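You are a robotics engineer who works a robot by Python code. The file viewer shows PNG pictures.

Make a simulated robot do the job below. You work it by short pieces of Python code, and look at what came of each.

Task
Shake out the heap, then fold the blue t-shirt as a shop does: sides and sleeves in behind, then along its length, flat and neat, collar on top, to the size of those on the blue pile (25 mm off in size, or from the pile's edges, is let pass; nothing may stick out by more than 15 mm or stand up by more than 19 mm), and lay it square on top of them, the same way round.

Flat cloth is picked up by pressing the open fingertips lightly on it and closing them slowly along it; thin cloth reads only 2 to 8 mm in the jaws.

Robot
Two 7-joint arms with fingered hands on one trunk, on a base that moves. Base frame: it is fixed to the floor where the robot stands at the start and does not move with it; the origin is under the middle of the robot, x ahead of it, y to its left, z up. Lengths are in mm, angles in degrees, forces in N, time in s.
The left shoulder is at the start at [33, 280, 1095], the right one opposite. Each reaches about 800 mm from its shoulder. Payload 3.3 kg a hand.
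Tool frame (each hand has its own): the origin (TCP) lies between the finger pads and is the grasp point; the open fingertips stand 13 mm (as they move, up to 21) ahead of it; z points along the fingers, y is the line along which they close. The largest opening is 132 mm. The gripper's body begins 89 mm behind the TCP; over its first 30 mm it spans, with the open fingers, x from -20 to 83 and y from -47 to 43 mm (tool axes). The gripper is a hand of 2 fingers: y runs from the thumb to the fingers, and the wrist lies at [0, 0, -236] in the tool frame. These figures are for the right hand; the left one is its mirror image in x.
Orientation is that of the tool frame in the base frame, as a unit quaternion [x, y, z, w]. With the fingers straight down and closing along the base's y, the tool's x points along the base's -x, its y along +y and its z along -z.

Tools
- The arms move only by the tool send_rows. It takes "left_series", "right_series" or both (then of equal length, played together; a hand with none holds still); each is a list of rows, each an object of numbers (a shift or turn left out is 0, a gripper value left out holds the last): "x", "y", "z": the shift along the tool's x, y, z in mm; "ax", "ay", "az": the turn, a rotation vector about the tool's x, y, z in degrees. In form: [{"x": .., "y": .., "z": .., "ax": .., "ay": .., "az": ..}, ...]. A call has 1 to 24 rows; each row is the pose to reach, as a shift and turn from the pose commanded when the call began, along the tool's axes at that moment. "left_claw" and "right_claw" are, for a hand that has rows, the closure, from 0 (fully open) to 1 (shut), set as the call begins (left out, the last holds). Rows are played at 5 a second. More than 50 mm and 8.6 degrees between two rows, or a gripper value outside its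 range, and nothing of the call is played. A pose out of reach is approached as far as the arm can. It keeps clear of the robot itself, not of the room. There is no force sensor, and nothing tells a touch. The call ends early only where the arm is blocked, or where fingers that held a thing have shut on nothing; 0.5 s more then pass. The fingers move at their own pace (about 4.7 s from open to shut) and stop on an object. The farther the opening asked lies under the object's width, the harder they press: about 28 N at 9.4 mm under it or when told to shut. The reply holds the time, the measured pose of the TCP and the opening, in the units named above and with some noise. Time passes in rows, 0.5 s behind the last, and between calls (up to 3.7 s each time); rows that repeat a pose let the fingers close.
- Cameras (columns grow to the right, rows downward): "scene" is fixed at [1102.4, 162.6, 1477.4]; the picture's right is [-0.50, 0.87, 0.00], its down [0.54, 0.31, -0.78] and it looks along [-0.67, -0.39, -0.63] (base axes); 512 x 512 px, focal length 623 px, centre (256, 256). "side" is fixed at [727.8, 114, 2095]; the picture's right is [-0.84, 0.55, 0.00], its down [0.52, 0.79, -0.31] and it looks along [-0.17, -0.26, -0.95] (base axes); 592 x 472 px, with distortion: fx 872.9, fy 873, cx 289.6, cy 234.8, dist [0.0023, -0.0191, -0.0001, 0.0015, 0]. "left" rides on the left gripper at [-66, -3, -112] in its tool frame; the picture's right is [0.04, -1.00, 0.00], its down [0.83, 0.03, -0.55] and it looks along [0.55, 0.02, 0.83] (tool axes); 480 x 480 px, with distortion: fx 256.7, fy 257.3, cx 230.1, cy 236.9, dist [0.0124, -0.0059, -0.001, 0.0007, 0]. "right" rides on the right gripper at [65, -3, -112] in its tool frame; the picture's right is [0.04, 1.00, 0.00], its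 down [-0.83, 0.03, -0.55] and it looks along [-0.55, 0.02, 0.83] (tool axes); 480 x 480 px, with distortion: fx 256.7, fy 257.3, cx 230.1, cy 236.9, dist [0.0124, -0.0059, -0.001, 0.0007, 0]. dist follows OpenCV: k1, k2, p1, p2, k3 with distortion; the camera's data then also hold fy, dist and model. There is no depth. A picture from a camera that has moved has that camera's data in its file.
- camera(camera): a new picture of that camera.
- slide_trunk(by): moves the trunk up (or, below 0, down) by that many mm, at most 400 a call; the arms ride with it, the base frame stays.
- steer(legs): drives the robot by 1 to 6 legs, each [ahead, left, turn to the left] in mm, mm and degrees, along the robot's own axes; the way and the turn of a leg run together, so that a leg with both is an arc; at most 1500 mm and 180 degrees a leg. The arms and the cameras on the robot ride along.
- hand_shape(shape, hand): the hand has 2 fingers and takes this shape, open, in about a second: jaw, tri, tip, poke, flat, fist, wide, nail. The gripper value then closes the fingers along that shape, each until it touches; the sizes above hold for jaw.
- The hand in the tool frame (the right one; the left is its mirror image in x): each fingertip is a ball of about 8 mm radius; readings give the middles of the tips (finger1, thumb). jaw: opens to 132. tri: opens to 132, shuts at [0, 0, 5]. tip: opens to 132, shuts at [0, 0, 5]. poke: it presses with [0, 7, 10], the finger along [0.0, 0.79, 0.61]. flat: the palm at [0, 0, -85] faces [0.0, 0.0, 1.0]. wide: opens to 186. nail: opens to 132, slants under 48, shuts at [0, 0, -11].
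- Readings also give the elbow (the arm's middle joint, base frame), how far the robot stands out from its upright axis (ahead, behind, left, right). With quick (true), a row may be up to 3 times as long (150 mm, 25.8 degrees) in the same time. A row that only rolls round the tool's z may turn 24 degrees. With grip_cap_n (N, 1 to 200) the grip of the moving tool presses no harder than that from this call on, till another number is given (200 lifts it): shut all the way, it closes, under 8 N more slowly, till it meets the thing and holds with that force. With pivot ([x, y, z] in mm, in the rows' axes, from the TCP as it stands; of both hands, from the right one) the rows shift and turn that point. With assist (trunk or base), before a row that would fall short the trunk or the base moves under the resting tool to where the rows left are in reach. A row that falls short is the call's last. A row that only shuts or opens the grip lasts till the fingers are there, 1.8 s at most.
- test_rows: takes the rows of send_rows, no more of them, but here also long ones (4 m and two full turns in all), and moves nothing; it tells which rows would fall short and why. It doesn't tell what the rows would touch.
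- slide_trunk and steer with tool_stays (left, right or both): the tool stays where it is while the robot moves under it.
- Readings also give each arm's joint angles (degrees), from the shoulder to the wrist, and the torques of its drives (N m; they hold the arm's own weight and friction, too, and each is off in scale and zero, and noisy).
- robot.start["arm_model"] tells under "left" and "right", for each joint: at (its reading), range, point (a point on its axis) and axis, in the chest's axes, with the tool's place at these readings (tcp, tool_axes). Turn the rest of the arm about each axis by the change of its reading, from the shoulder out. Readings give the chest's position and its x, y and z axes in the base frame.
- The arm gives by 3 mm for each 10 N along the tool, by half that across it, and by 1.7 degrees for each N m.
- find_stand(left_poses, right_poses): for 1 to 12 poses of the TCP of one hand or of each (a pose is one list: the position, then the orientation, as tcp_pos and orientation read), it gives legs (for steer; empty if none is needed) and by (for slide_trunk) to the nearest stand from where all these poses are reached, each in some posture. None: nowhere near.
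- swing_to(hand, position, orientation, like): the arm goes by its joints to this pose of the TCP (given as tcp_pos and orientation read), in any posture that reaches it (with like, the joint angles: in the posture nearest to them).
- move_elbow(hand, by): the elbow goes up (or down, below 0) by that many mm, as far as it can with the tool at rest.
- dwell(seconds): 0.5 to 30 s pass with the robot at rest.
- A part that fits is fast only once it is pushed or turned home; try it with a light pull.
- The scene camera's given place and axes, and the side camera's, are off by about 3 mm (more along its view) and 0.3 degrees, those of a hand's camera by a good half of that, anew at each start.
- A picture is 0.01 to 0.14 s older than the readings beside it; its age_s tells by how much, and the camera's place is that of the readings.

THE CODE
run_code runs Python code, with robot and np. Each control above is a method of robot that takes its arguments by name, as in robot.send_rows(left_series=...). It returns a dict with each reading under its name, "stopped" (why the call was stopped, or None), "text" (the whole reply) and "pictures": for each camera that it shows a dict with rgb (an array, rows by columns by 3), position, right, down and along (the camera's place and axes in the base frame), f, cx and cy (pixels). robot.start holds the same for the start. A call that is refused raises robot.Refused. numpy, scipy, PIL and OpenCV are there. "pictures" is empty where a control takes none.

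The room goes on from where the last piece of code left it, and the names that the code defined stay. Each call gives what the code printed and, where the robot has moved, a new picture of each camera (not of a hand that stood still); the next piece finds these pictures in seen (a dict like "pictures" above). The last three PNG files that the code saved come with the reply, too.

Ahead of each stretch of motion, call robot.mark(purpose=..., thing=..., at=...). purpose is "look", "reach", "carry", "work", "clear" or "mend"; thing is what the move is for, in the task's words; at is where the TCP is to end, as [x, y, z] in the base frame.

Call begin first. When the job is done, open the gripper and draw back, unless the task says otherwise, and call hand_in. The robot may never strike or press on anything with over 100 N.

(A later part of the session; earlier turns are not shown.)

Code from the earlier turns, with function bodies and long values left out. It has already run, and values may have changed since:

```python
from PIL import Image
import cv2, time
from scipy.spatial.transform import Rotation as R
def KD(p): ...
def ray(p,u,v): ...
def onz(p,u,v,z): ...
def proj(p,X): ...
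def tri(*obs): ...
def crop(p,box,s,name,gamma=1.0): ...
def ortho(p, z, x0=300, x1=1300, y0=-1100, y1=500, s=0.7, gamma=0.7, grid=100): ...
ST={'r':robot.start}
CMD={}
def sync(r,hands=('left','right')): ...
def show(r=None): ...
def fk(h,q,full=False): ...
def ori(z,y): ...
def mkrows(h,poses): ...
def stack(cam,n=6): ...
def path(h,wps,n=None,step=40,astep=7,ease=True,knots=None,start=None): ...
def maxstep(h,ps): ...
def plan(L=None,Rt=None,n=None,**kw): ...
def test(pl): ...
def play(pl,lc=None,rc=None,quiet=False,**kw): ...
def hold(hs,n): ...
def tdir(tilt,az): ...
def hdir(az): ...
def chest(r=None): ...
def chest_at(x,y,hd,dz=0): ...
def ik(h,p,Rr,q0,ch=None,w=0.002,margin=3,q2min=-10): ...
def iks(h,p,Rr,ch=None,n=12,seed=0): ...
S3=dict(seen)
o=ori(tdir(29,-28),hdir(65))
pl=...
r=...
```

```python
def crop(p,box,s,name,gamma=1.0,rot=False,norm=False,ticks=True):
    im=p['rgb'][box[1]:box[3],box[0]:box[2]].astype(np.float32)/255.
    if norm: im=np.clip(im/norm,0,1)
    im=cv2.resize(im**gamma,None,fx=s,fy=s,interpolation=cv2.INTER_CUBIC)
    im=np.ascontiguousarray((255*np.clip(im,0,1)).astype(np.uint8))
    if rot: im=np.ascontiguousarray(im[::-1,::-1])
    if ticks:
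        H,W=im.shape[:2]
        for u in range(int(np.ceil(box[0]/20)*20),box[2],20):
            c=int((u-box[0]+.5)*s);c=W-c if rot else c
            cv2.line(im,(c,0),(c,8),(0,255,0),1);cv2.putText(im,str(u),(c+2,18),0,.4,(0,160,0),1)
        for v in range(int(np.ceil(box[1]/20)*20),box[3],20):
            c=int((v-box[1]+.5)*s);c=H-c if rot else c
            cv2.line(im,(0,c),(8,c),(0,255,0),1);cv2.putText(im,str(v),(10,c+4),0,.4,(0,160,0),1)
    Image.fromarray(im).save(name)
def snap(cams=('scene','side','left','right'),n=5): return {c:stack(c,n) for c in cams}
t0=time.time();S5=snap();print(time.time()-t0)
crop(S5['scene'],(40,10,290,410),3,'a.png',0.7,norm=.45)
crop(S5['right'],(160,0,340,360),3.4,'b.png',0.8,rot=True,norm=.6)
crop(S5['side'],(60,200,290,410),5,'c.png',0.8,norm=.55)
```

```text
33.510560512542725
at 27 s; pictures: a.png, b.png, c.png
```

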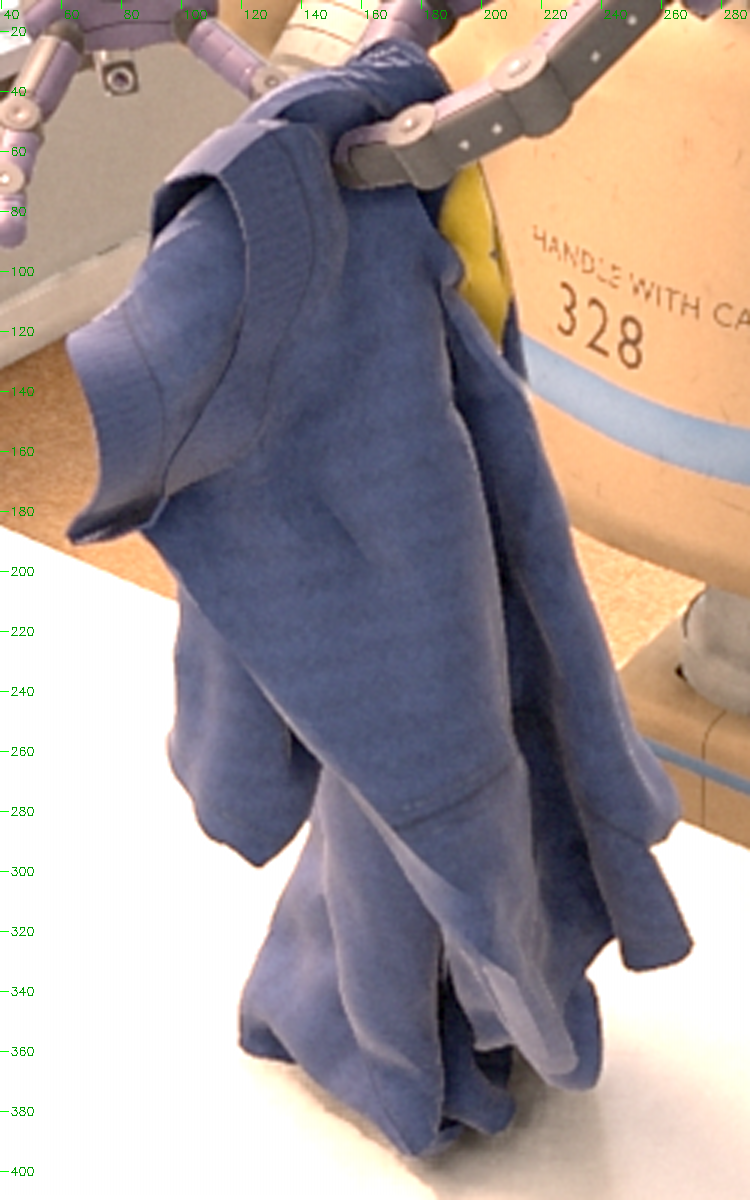

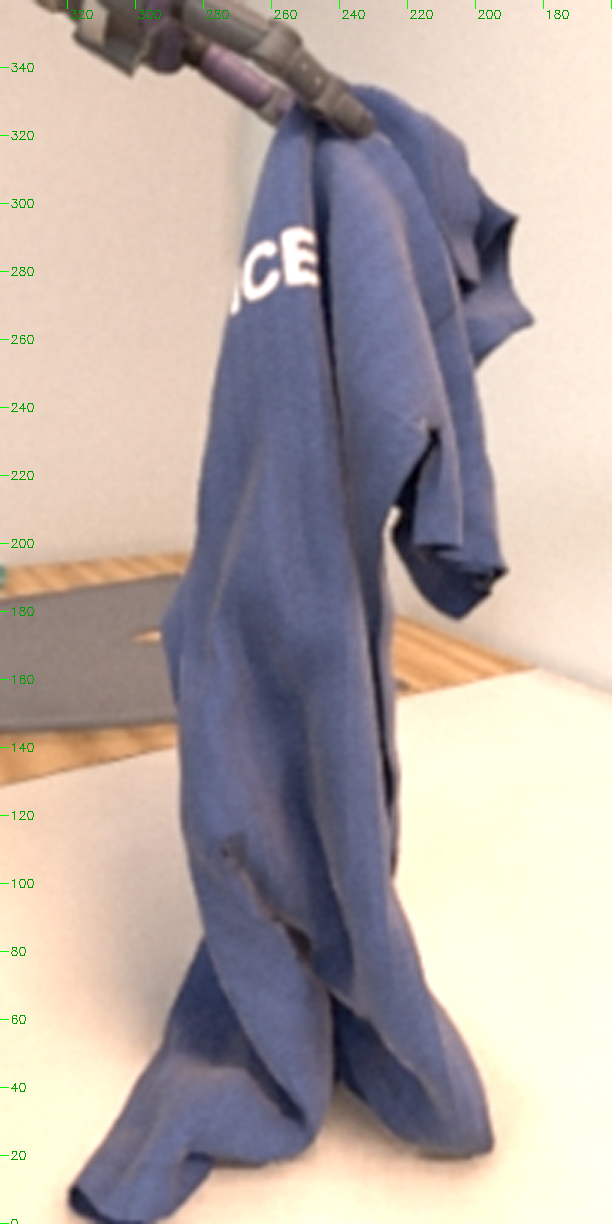

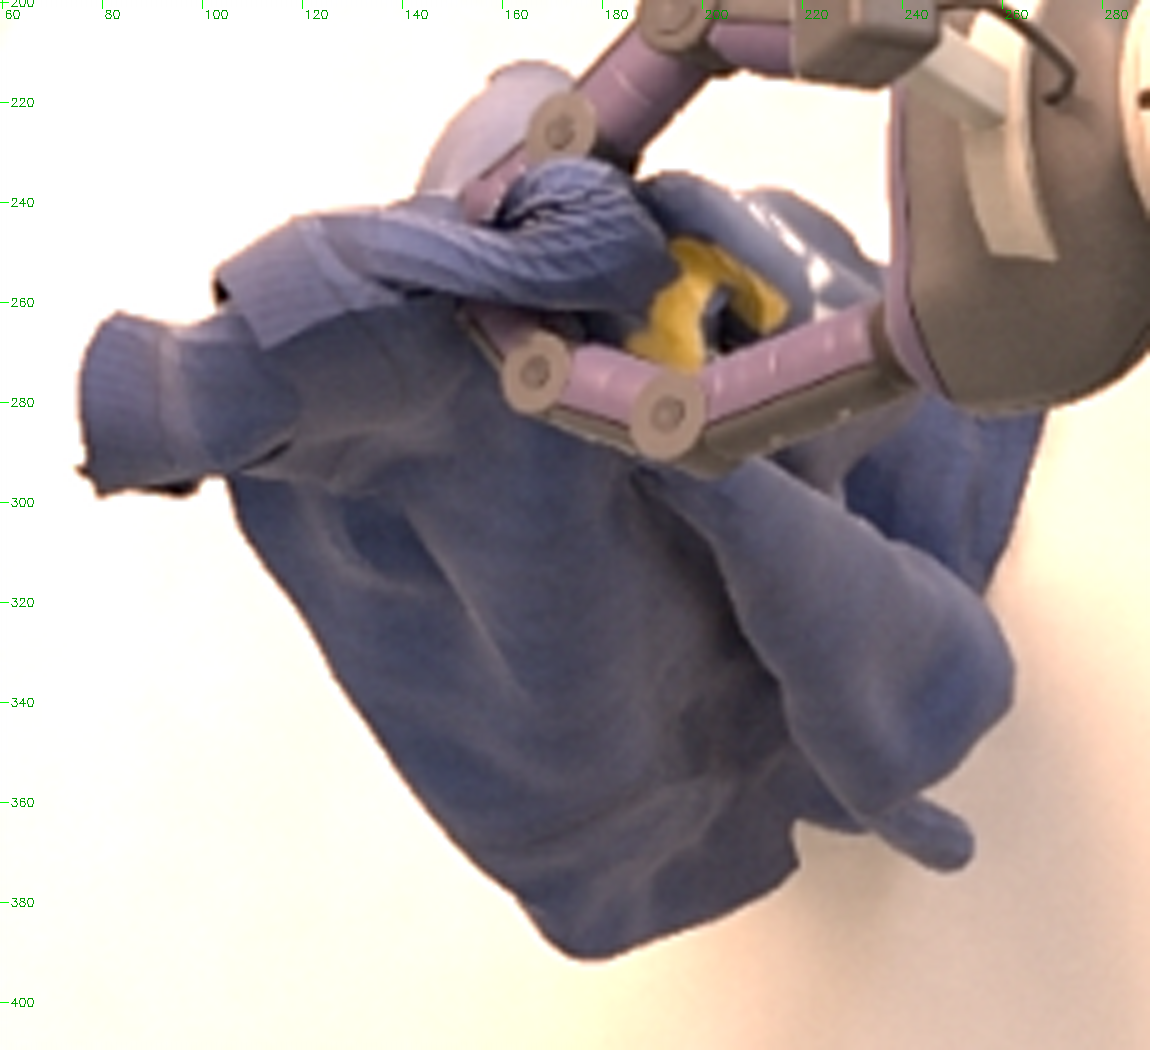

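```python
sc,sd,rt,lf=[S5[k] for k in ('scene','side','right','left')]
F={}
F['ctip']=tri((sc,63,188),(sd,77,296),(rt,183,265))
F['cbase']=tri((sc,88,187),(sd,104,296))
F['arm']=tri((sc,172,286),(sd,153,373))
F['slv']=tri((sc,230,367),(sd,180,391))
F['backmid']=tri((sc,62,122),(sd,80,263),(rt,188,296))
F['Lsleeve_low']=tri((sc,126,298),(rt,205,178))
F['flap']=tri((sc,266,284),(sd,261,337))
F['flap2']=tri((sc,270,325),(sd,253,371))
for k,v in F.items(): print(k,v)
print(np.linalg.norm(F['ctip'][0]-F['arm'][0]),np.linalg.norm(F['slv'][0]-F['arm'][0]))
crop(lf,(150,100,420,410),3.6,'a.png',0.8,norm=.7)
Image.fromarray(ortho(lf,850,700,1200,-850,-350,2,grid=50)).save('b.png')
Image.fromarray(ortho(rt,825,400,1300,-400,900,.8,grid=100)).save('c.png')
```

```text
ctip (array([ 792.4, -208. , 1183.9]), [2.3, 2.6, 2.7])
cbase (array([ 770.2, -194.9, 1178.6]), [4.3, 4.3])
arm (array([ 771. , -111.7, 1099.3]), [4.3, 4.3])
slv (array([752.3, -82.7, 991.7]), [11.6, 11.6])
backmid (array([ 769.2, -216.5, 1236.6]), [0.7, 0.9, 0.4])
Lsleeve_low (array([ 746. , -205.7, 1021.6]), [1.5, 1.5])
flap (array([ 635.4,  -93. , 1007. ]), [0.2, 0.2])
flap2 (array([666.1, -68.4, 979.8]), [2.0, 2.0])
129.956954411836 112.99756634547481
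at 27 s; pictures: a.png, b.png, c.png
```

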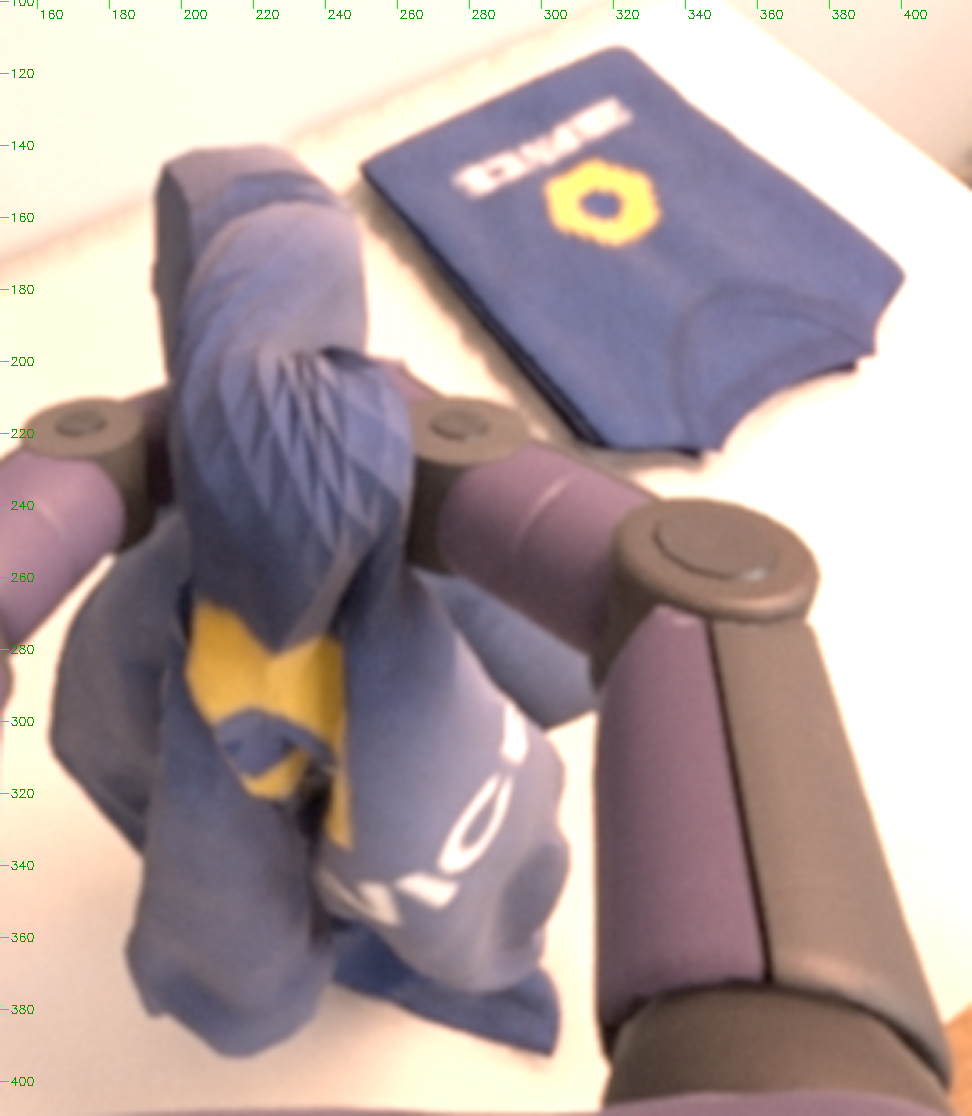

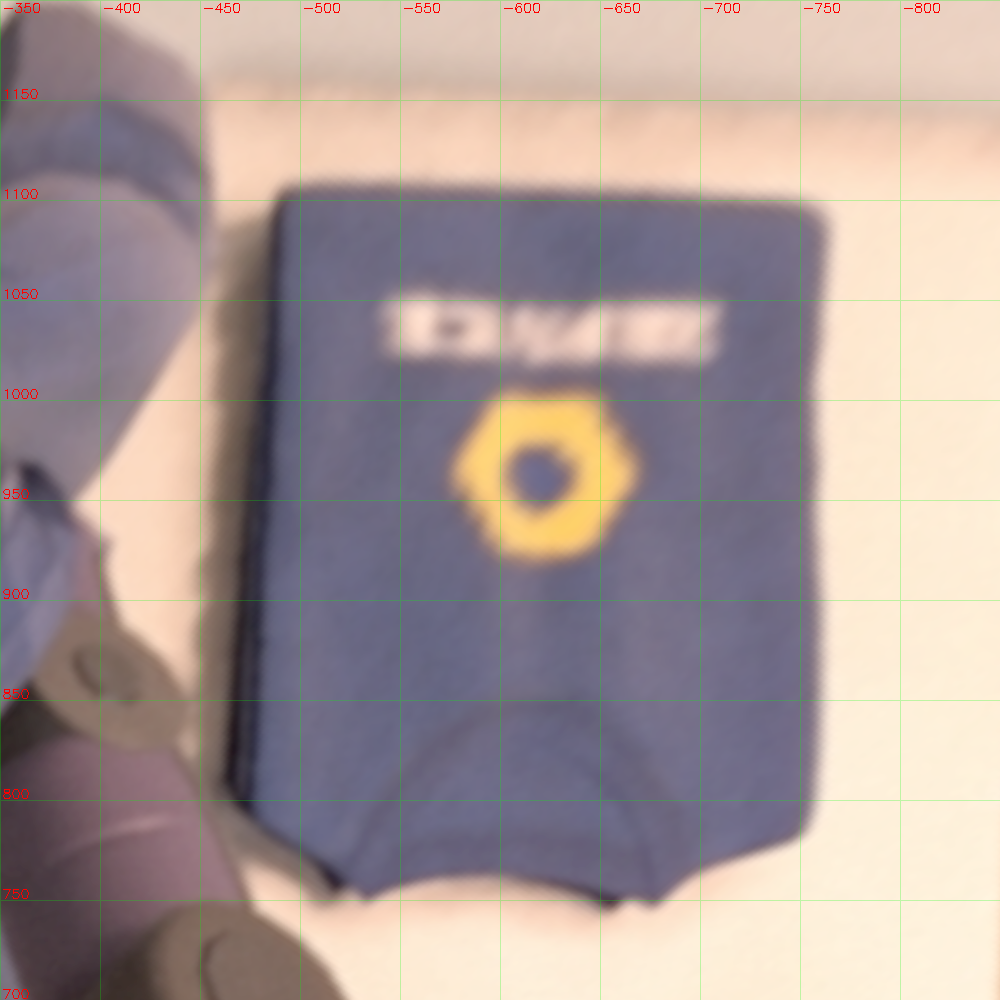

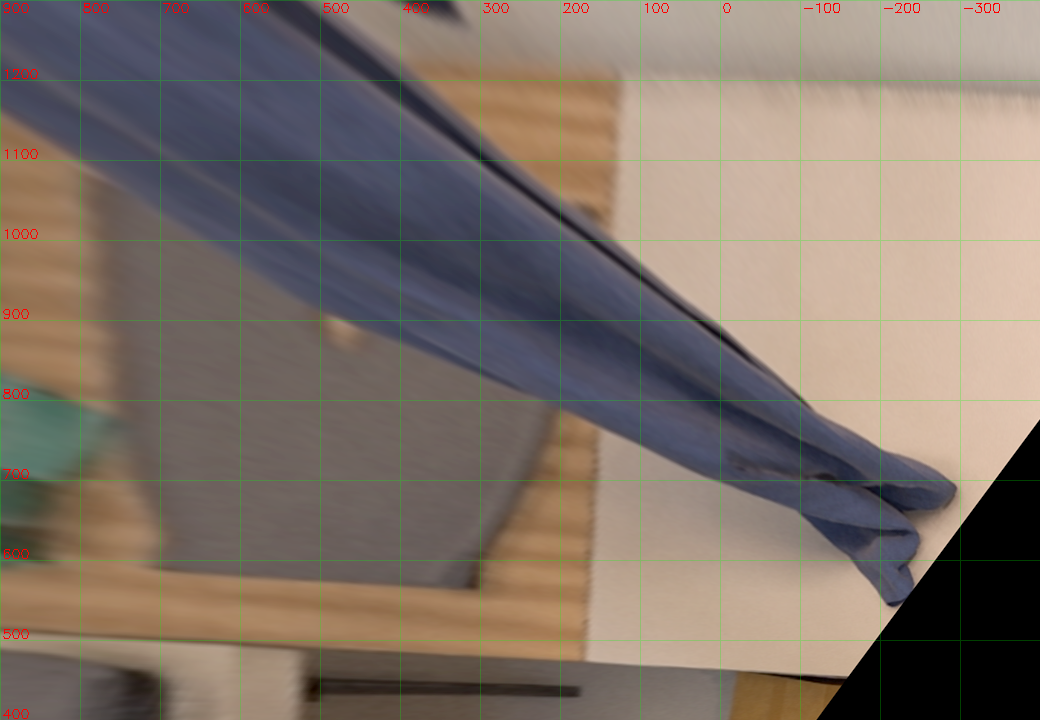

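```python
show()
pl=plan(L=[([600,-125,1290],ori(tdir(62,-72),hdir(18)))],
        Rt=[([590,-380,1120],ori(tdir(68,62),[-0.85,0.45,-0.15])),([678,-295,1118],ori(tdir(86,80),[-0.88,0.15,-0.42]))],n=10)
r=test(pl)
if 'every row' in r['text']:
    robot.mark(purpose='reach',thing="t-shirt's right shoulder",at=[678,-295,1118])
    t0=time.time();r=play(pl,rc=0.58);print(time.time()-t0)
```

```text
t 24.9 stopped None base [196.1, -257.3, -3.9] chest [213.6, -259.4, 1096.1] [0.996, -0.0622, -0.0647]
  left [688.2, -168.5, 1276.3] z [ 0.75 -0.47 -0.47] y [ 0.53  0.85 -0.  ] w 3.8 q [155.4, 31.8, -97.3, 96.3, -61.1, 12.1, -126.7] elb [383.0, 141.0, 1326.0]
  right [498.6, -438.6, 1131.4] z [ 0.53  0.62 -0.58] y [-0.76  0.64 -0.  ] w 131.9 q [147.4, 68.0, -81.0, 141.9, -55.4, 26.2, 52.8] elb [273.0, -803.0, 1207.0]
TEST 10 rows: every row is in reach
left fingertips at the last pose, as now bent (base frame): [[608.0, -125.0, 1288.0], [589.0, -131.0, 1288.0]]
right fingertips at the last pose, as now bent (base frame): [[612.0, -280.0, 1087.0], [744.0, -299.0, 1150.0]]
t 29.9 stopped None base [196.1, -257.3, -3.9] chest [215.0, -258.4, 1095.9] [0.9959, -0.0623, -0.0659]
  left [598.3, -123.9, 1290.5] z [ 0.28 -0.84 -0.47] y [0.95 0.31 0.  ] w 4.3 q [151.4, 50.3, -93.0, 91.0, -52.0, 49.9, -160.3] elb [373.0, 219.0, 1271.0]
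  right [676.9, -294.7, 1119.7] z [ 0.17  0.98 -0.07] y [-0.9   0.13 -0.42] w 55.4 q [101.5, 39.9, -91.9, 94.8, -3.9, 29.1, -20.4] elb [442.0, -719.0, 1128.0]
  err left [-1.7  1.1  0.5] 0.3
  err right [-1.1  0.3  1.7] 0.2
107.37423467636108
at 30 s; pictures: scene, right, left, side
```

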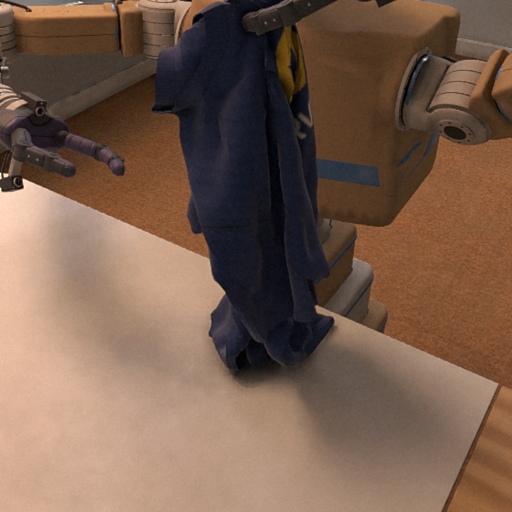

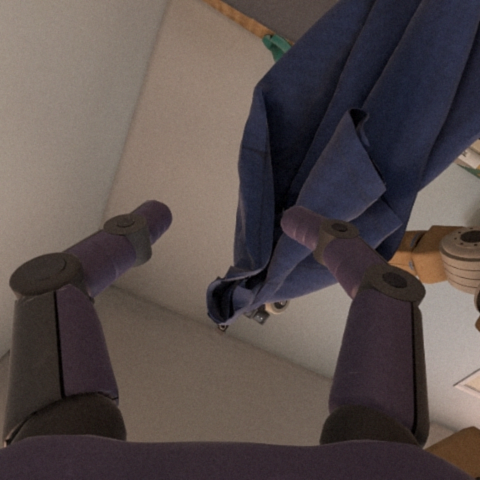

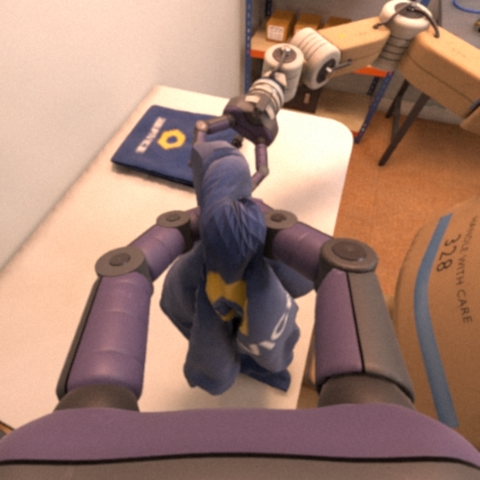

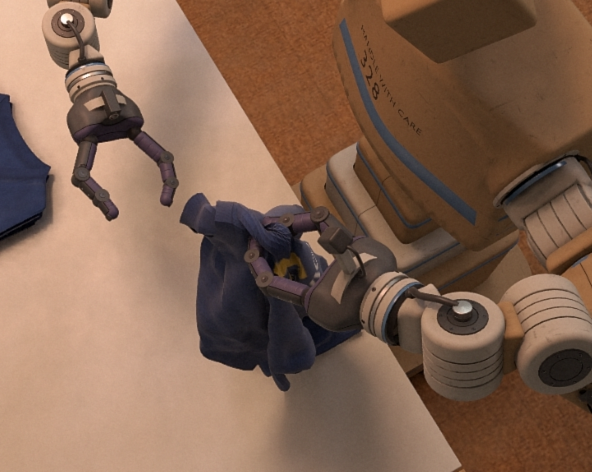

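```python
S6=snap(('scene','side','right'),4)
crop(S6['scene'],(130,0,350,380),3,'a.png',0.7,norm=.45)
crop(S6['right'],(190,20,440,340),3.6,'b.png',0.7,rot=True,norm=.5)
crop(S6['side'],(150,170,340,400),5,'c.png',0.8,norm=.55)
```

```text
at 31 s; pictures: a.png, b.png, c.png
```

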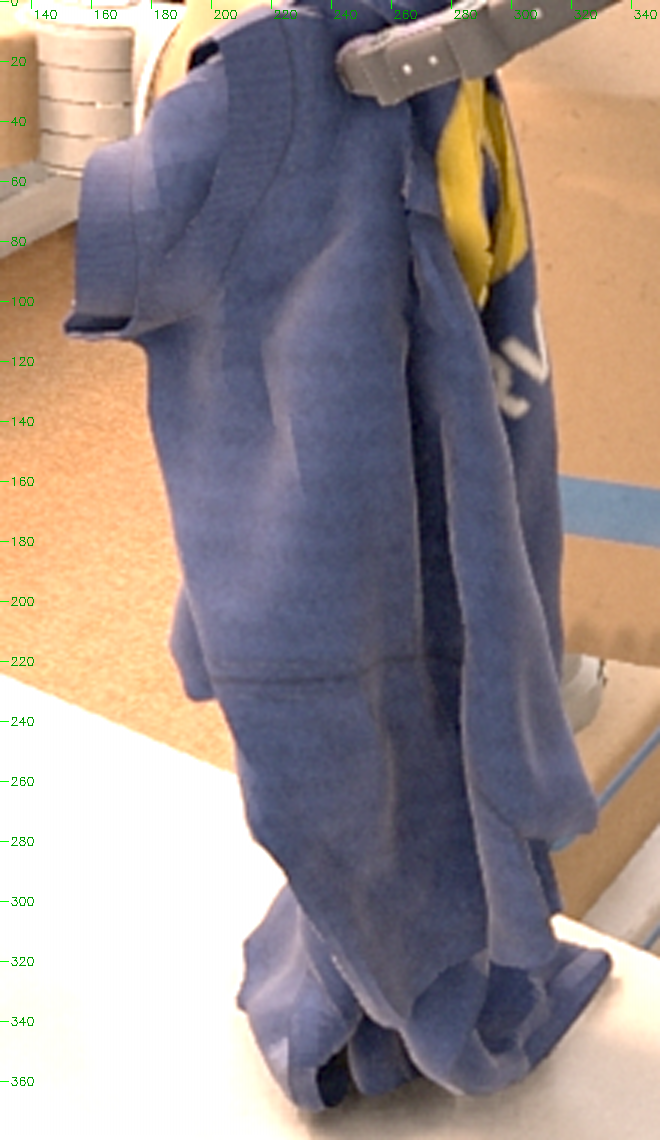

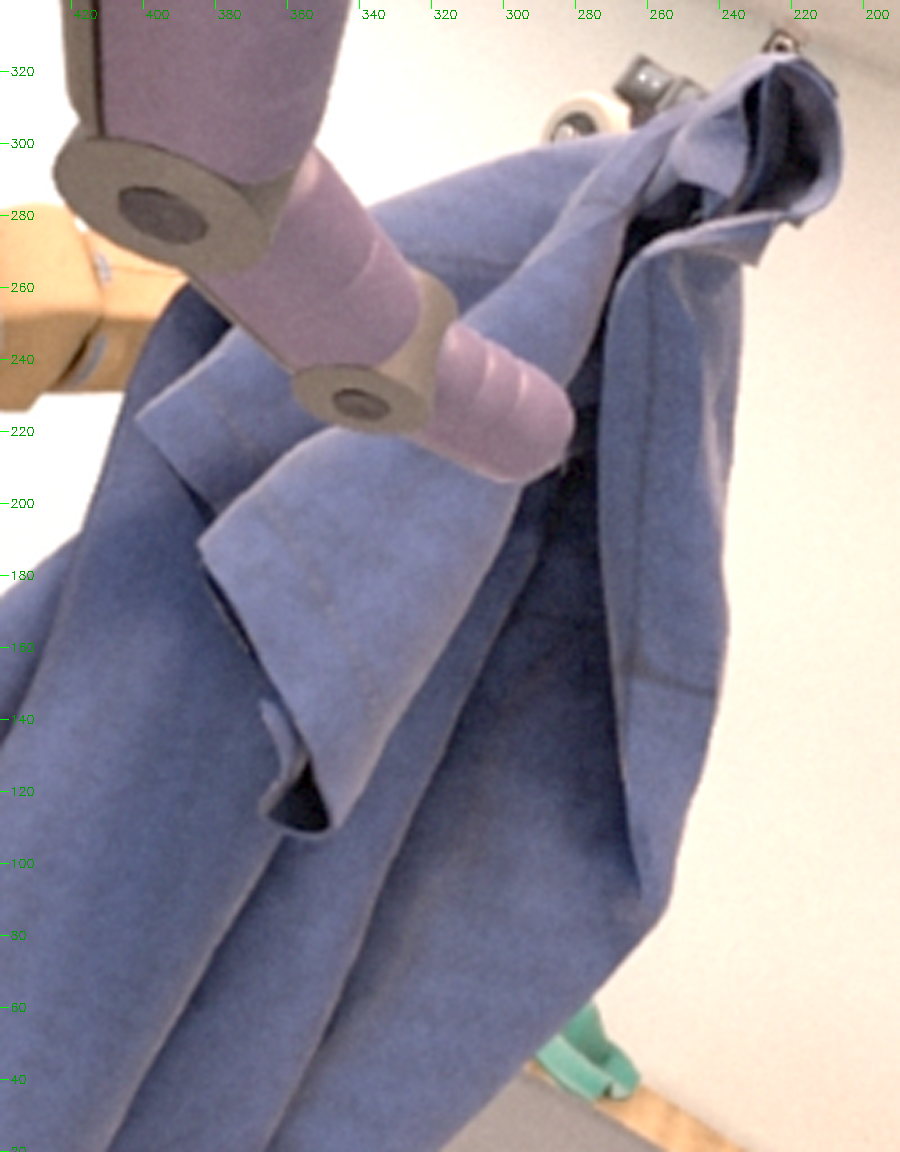

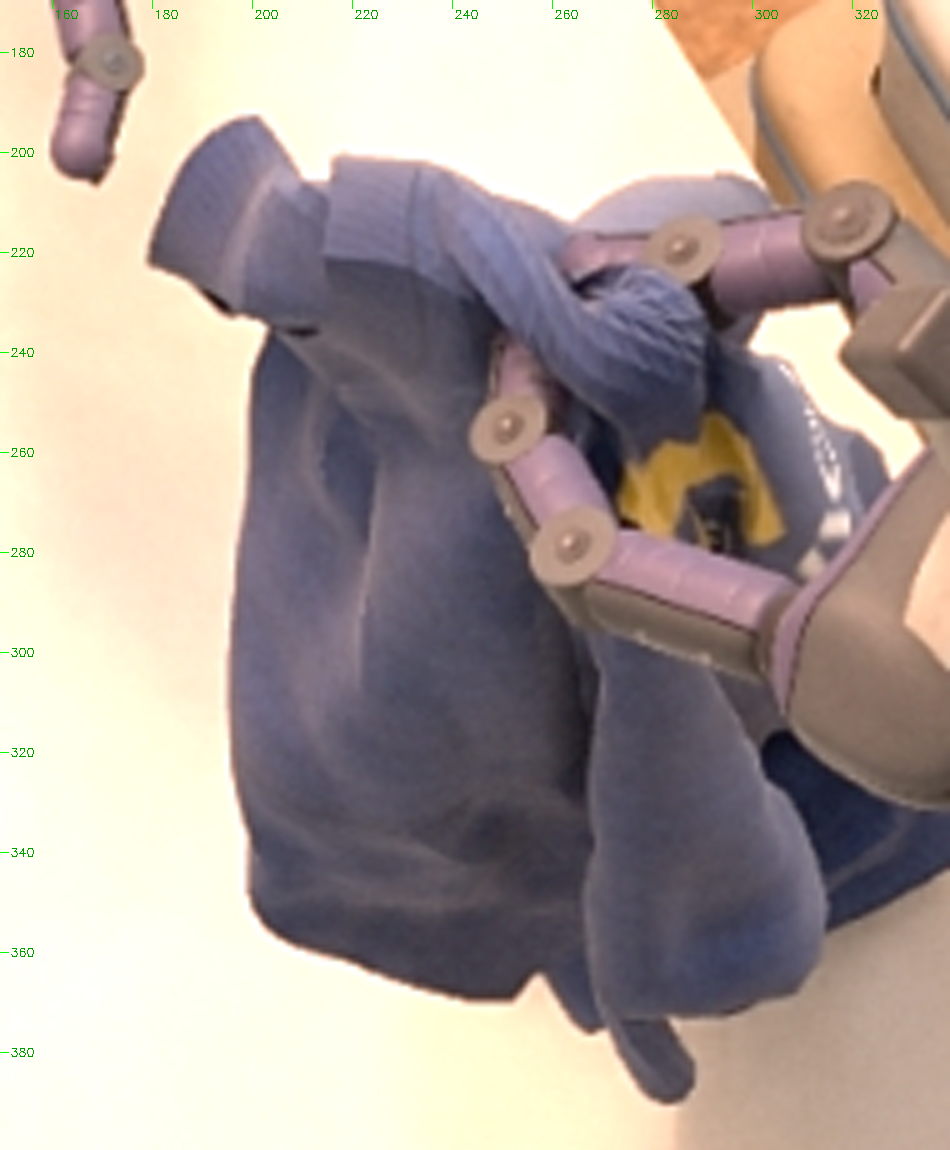

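```python
sc,sd,rt=[S6[k] for k in ('scene','side','right')]
A=tri((sc,200,225),(rt,265,152));B=tri((sc,177,113),(rt,259,268));print(A,B,np.linalg.norm(A[0]-B[0]))
print('front silhouette',tri((sc,225,226),(rt,241,147)),tri((sc,245,225),(rt,241,147)),tri((sc,210,226),(rt,241,147)))
print('ctip',tri((sc,151,109),(rt,217,277),(sd,179,222)))
print('kink',tri((sc,213,278),(rt,254,88),(sd,200,352)))
print('L sleeve',tri((sc,193,232),(rt,348,108)),tri((sc,186,215),(rt,384,189)))
print('arm seam pts',tri((sc,248,225),(sd,242,337)),tri((sc,215,226),(sd,212,332)))
print('tips right',proj(sc,CMD['right'][0]+CMD['right'][1].apply(np.array(ST['r']['right_fingertips']))),proj(sd,CMD['right'][0]+CMD['right'][1].apply(np.array(ST['r']['right_fingertips']))),proj(rt,CMD['right'][0]+CMD['right'][1].apply(np.array(ST['r']['right_fingertips']))))
crop(sc,(40,130,140,200),9,'a.png',0.7)
```

```text
(array([ 671.8, -152.6, 1094.4]), [2.5, 2.5]) (array([ 625. , -206.6, 1184.2]), [1.9, 1.9]) 114.76184034773922
front silhouette (array([ 691. , -110.7, 1112.3]), [4.3, 4.3]) (array([ 689.8,  -89.2, 1117.3]), [7.0, 7.0]) (array([ 691.7, -127.6, 1108.7]), [2.5, 2.5])
ctip (array([ 657.7, -212.4, 1204.7]), [2.0, 3.4, 2.5])
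kink (array([ 709. , -112.1, 1056.3]), [5.6, 3.1, 4.1])
L sleeve (array([ 634. , -193.2, 1039.5]), [2.7, 2.7]) (array([ 600.8, -223.6, 1057. ]), [17.2, 17.2])
arm seam pts (array([ 664.7,  -91.6, 1107.6]), [6.4, 6.4]) (array([ 691. , -113.7, 1115. ]), [6.4, 6.4])
tips right [[116.05497223 172.39555131]
 [ 65.74320142 172.88275575]] [[164.71989018 196.19519301]
 [110.43752732 208.55550733]] [[297.44198622 217.85496346]
 [159.19129291 213.17818326]]
at 31 s; pictures: a.png
```

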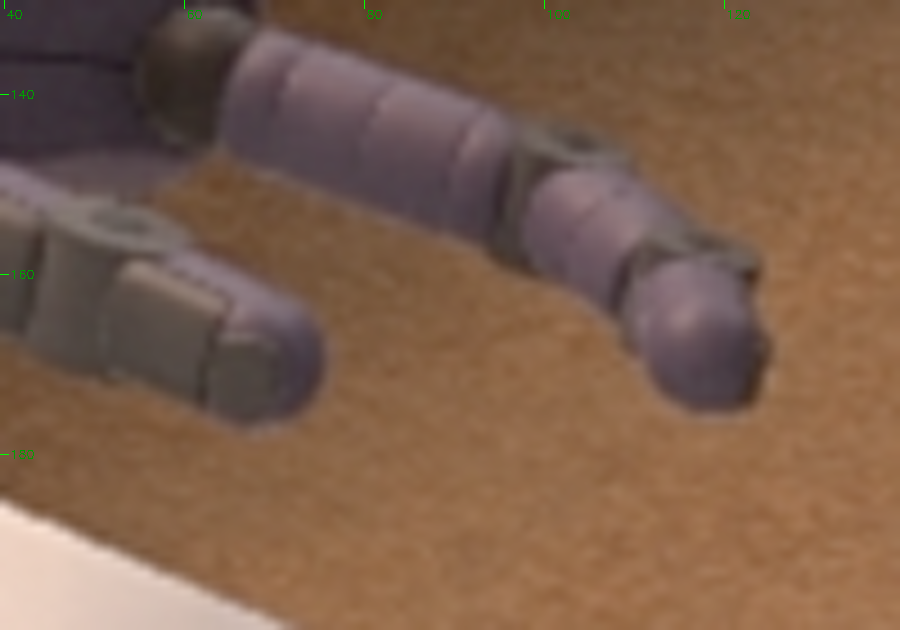

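```python
OFF={'scene':(2.0,-3.6),'side':(1.3,3.3)}
_stack=stack
def cal(p,c):
    p=dict(p)
    if c in OFF and not p.get('cal'): p['cx']=p['cx']+OFF[c][0];p['cy']=p['cy']+OFF[c][1];p['cal']=True
    return p
def snap(cams=('scene','side','left','right'),n=4): return {c:cal(stack(c,n),c) for c in cams}
sc,sd=cal(S6['scene'],'scene'),cal(S6['side'],'side')
A=tri((sc,200,225),(rt,265,152));B=tri((sc,177,113),(rt,259,268));print(A,B,tri((sc,210,226),(rt,241,147)))
o=ori(tdir(88,76),[-0.93,0.24,-0.26])
G=np.array([671,-153,1122.])
print(proj(rt,[G+o.apply([0,28,5]),G+o.apply([0,0,5]),G+o.apply([0,-28,5])]))
pl=plan(Rt=[(G-o.apply([0,0,55])+[2,0,0],o),(G,o)],step=25)
r=test(pl)
if 'every row' in r['text']:
    robot.mark(purpose='reach',thing="t-shirt's right shoulder",at=G.tolist())
    t0=time.time();r=play(pl,rc=0.68);print(time.time()-t0)
```

```text
(array([ 673.2, -153.8, 1092.7]), [4.6, 4.6]) (array([ 626.1, -209.2, 1181.3]), [0.6, 0.6]) (array([ 692.9, -128.7, 1107. ]), [0.6, 0.6])
[[276.21738462 178.51523398]
 [250.35483708 173.55430175]
 [223.45620281 168.37090969]]
TEST 8 rows: every row is in reach
right fingertips at the last pose, as now bent (base frame): [[638.0, -140.0, 1114.0], [705.0, -156.0, 1132.0]]
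t 33.4 stopped None base [196.1, -257.3, -3.9] chest [215.0, -257.5, 1097.2] [0.9959, -0.0623, -0.0654]
  left [598.5, -122.8, 1290.3] z [ 0.28 -0.84 -0.46] y [0.95 0.31 0.  ] w 4.3 q [151.2, 50.5, -92.9, 91.4, -51.9, 49.6, -160.2] elb [373.0, 219.0, 1271.0]
  right [670.7, -151.9, 1122.9] z [ 0.24  0.97 -0.04] y [-0.94  0.22 -0.26] w 43.2 q [99.2, 19.0, -89.2, 92.5, -3.9, 6.5, -10.2] elb [491.0, -625.0, 1125.0]
  err right [-0.3  1.1  0.9] 0.3
64.34981894493103
at 34 s; pictures: scene, right, side
```

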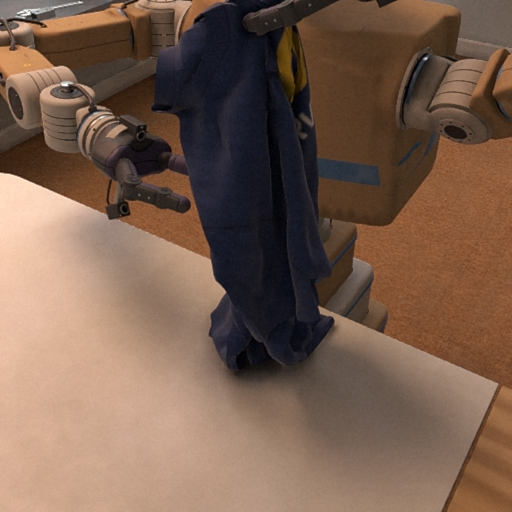

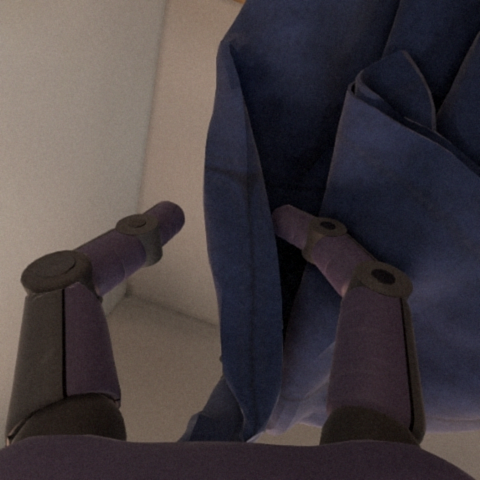

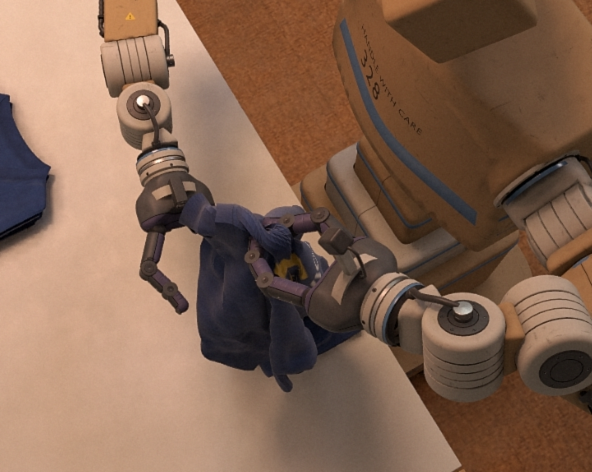

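```python
S7=snap(('scene','right'),3)
crop(S7['right'],(140,100,360,360),4,'a.png',0.7,norm=.45)
X=tri((S7['right'],247,178),(rt,265,152));print(X,CMD['right'][1].inv().apply(X[0]-CMD['right'][0]))
X=tri((S7['right'],247,178),(rt,265,152),(S7['scene'],200,225));print(X,CMD['right'][1].inv().apply(X[0]-CMD['right'][0]))
crop(S7['scene'],(140,130,260,260),7,'b.png',0.7,norm=.45)
print(proj(S7['scene'],CMD['right'][0]+CMD['right'][1].apply(np.array(ST['r']['right_fingertips']))))
```

```text
(array([ 670.4, -156.5, 1096.1]), [0.2, 0.2]) [25.17607817  6.53001967 -2.63513402]
(array([ 672.2, -154.3, 1094. ]), [3.4, 2.9, 6.3]) [2.74323336e+01 5.88192386e+00 6.69929281e-03]
[[225.12737943 193.55434881]
 [182.02189362 203.33562354]]
at 34 s; pictures: a.png, b.png
```

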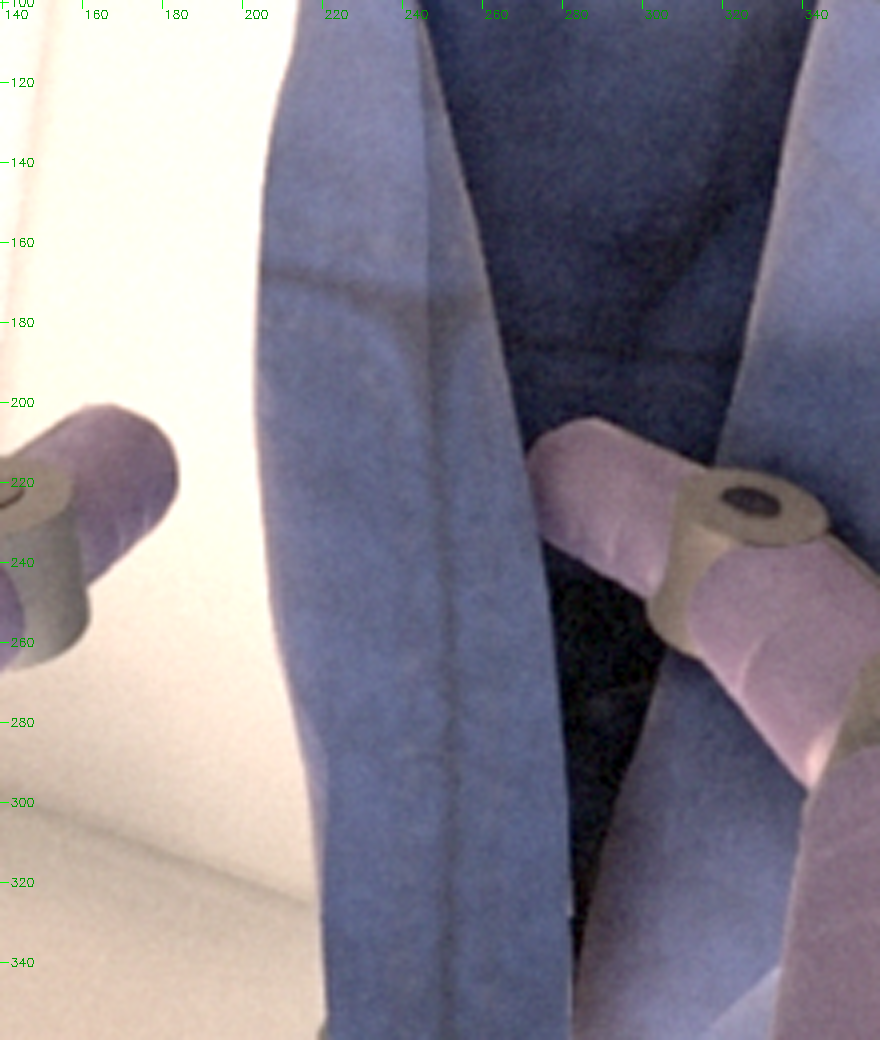

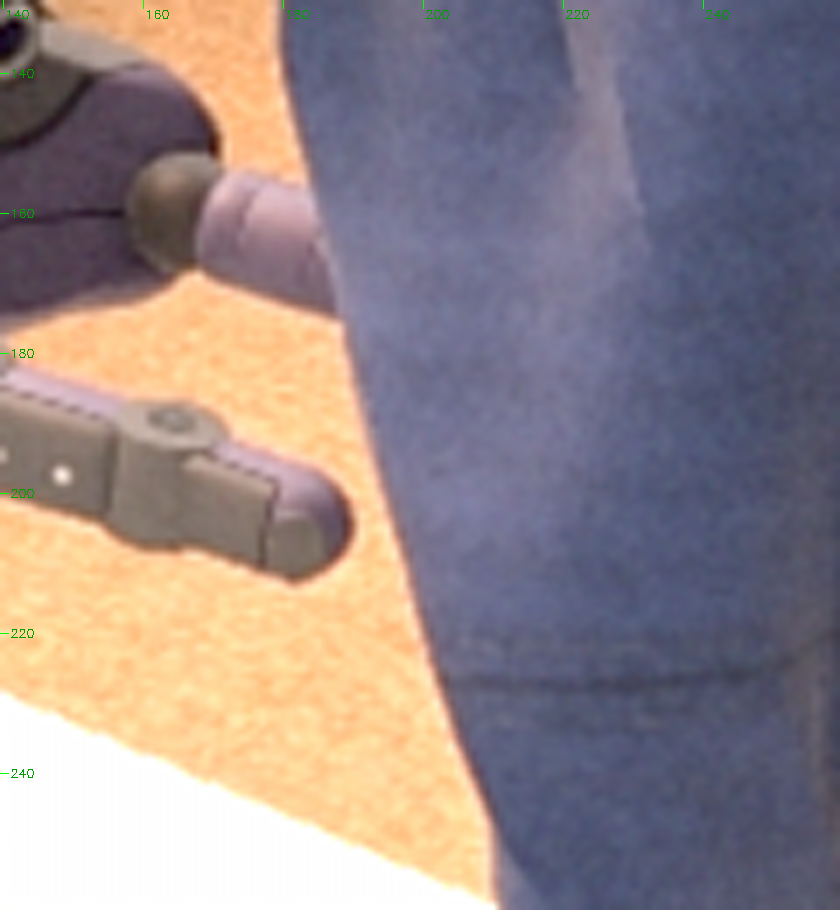

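```python
p,o=CMD['right'];G=p+o.apply([0,0,7])
robot.mark(purpose='reach',thing="t-shirt's right shoulder",at=G.round().tolist())
t0=time.time();r=play({'right':[(G,o)]*8},rc=1);print(time.time()-t0,r['right_fingertips'])
```

```text
t 35.7 stopped None base [196.1, -257.3, -3.9] chest [215.0, -257.5, 1097.2] [0.9959, -0.0624, -0.0654]
  left [598.5, -122.8, 1290.3] z [ 0.28 -0.84 -0.46] y [0.95 0.31 0.  ] w 4.3 q [151.2, 50.5, -92.9, 91.4, -51.9, 49.6, -160.2] elb [373.0, 219.0, 1271.0]
  right [672.0, -146.2, 1122.9] z [ 0.24  0.97 -0.04] y [-0.94  0.22 -0.26] w 0.0 q [99.1, 17.9, -89.2, 91.5, -3.9, 6.4, -10.3] elb [493.0, -619.0, 1124.9]
  err right [-0.7  0.   1.1] 0.2
47.497236251831055 [[0.1, 8.7, 6.6], [0.5, -6.5, 6.7]]
at 36 s; pictures: scene, right, side
```

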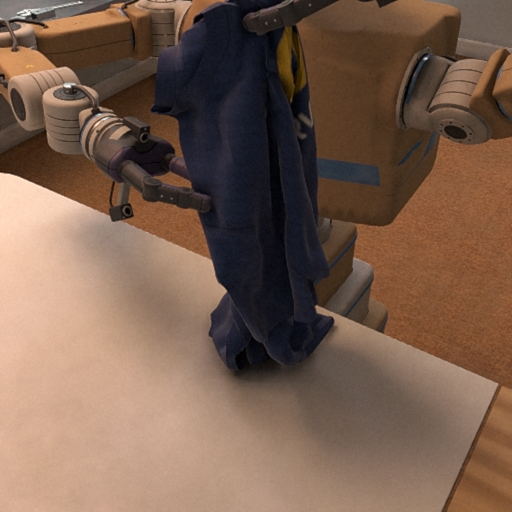

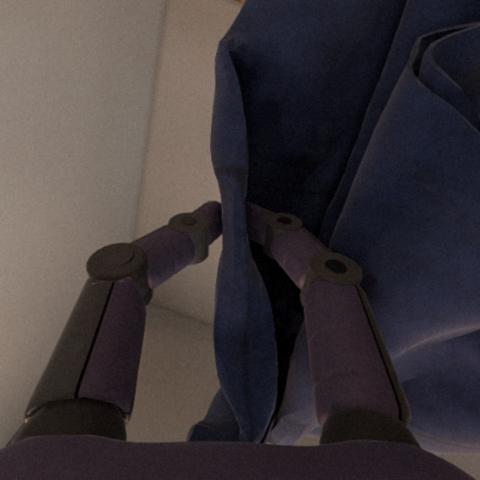

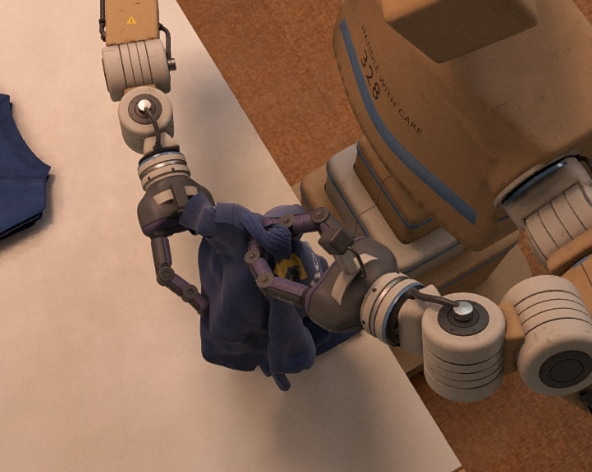

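```python
t0=time.time()
robot.mark(purpose='work',thing='lift the t-shirt to shake it out',at=[672,-146,1383])
r=robot.slide_trunk(by=260);sync(r);show()
oR=ori(tdir(22,15),[-1,0.05,0])
pl=plan(L=[([575,-160,1460],None)],
        Rt=[([655,-255,1385],ori([0.3,0.6,-0.7],[-0.95,0.15,-0.25])),([612,-325,1475],oR)])
r=test(pl)
print([round(np.linalg.norm(a[0]-b[0])) for a,b in zip(pl['left'],pl['right'])])
print(time.time()-t0)
```

```text
t 39.8 stopped None base [196.1, -257.3, -3.9] chest [203.6, -256.4, 1355.8] [0.998, -0.0624, -0.0064]
  left [599.5, -122.4, 1549.6] z [ 0.28 -0.84 -0.47] y [0.95 0.31 0.  ] w 4.3 q [142.8, 48.4, -86.3, 87.2, -58.8, 48.1, -165.8] elb [376.0, 211.0, 1528.0]
  right [672.5, -145.1, 1381.9] z [ 0.24  0.97 -0.04] y [-0.94  0.22 -0.26] w 0.0 q [83.1, 14.1, -67.2, 86.8, -23.7, 6.5, -23.7] elb [485.0, -602.0, 1332.0]
TEST 14 rows: every row is in reach
left fingertips at the last pose, as now bent (base frame): [[582.0, -162.0, 1459.0], [564.0, -169.0, 1459.0]]
right fingertips at the last pose, as now bent (base frame): [[604.0, -324.0, 1466.0], [619.0, -325.0, 1472.0]]
[183, 180, 177, 175, 173, 172, 172, 173, 171, 166, 162, 162, 166, 170]
110.35676431655884
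at 41 s; pictures: scene, right, left, side
```

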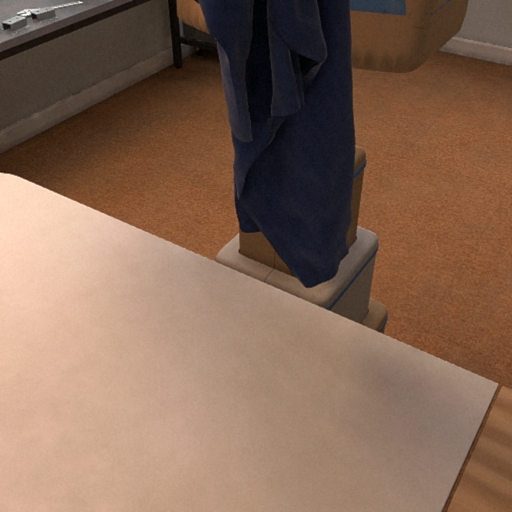

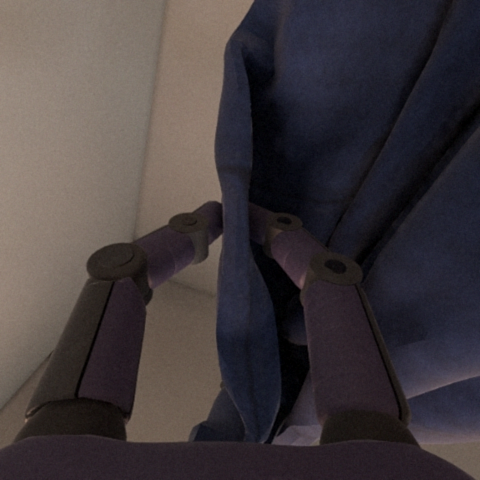

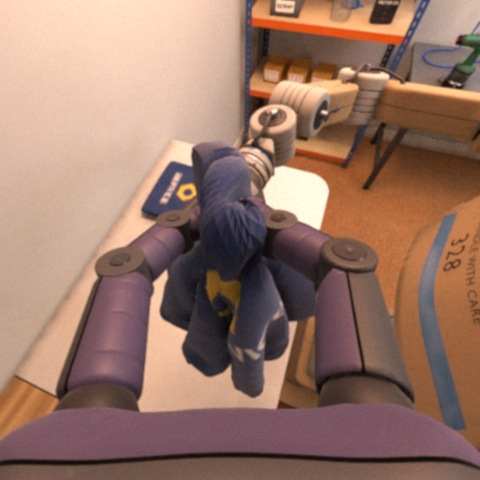

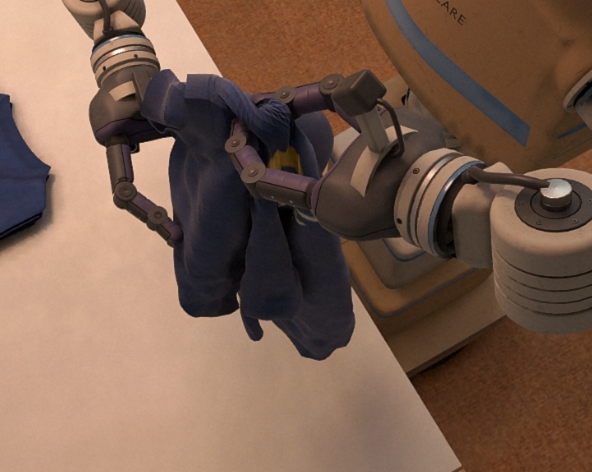

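```python
def roll(o,a): return o*R.from_euler('z',a,degrees=True)
t0=time.time()
robot.mark(purpose='work',thing="hang the t-shirt from its right shoulder",at=[612,-325,1475])
r=play(pl);print(r['right_fingertips'])
oL0=CMD['left'][1];pL=CMD['left'][0]
oL=ori(tdir(80,-80),[-1,-0.17,0])
pl=plan(L=[(pL+[-3,10,5],oL0),(pL+[-25,90,25],roll(oL0,-15)),([560,-20,1330],roll(ori(tdir(72,-76),hdir(14)),-90)),([575,-50,1160],oL)],n=25,knots=[.1,.26,.62,1],ease=False)
test(pl);print(time.time()-t0)
```

```text
t 44.5 stopped None base [196.0, -257.3, -3.9] chest [202.3, -255.6, 1355.4] [0.998, -0.0624, -0.0054]
  left [573.6, -160.3, 1460.7] z [ 0.28 -0.84 -0.46] y [0.95 0.31 0.  ] w 4.3 q [130.2, 56.6, -80.0, 114.3, -47.7, 31.4, -152.5] elb [387.0, 239.0, 1478.0]
  right [610.6, -325.0, 1475.3] z [ 0.36  0.1  -0.93] y [-0.93  0.1  -0.35] w 0.0 q [160.9, -17.7, -139.6, 48.1, -63.7, 80.4, -20.3] elb [317.0, -440.0, 1606.0]
  err left [-1.4 -0.3  0.7] 0.1
  err right [-1.4  0.   0.3] 0.6
[[0.1, 8.7, 6.6], [-0.3, -6.2, 7.1]]
TEST 28 rows: every row is in reach
left fingertips at the last pose, as now bent (base frame): [[566.0, -56.0, 1160.0], [585.0, -54.0, 1160.0]]
112.96331739425659
at 45 s; pictures: scene, right, left, side
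```

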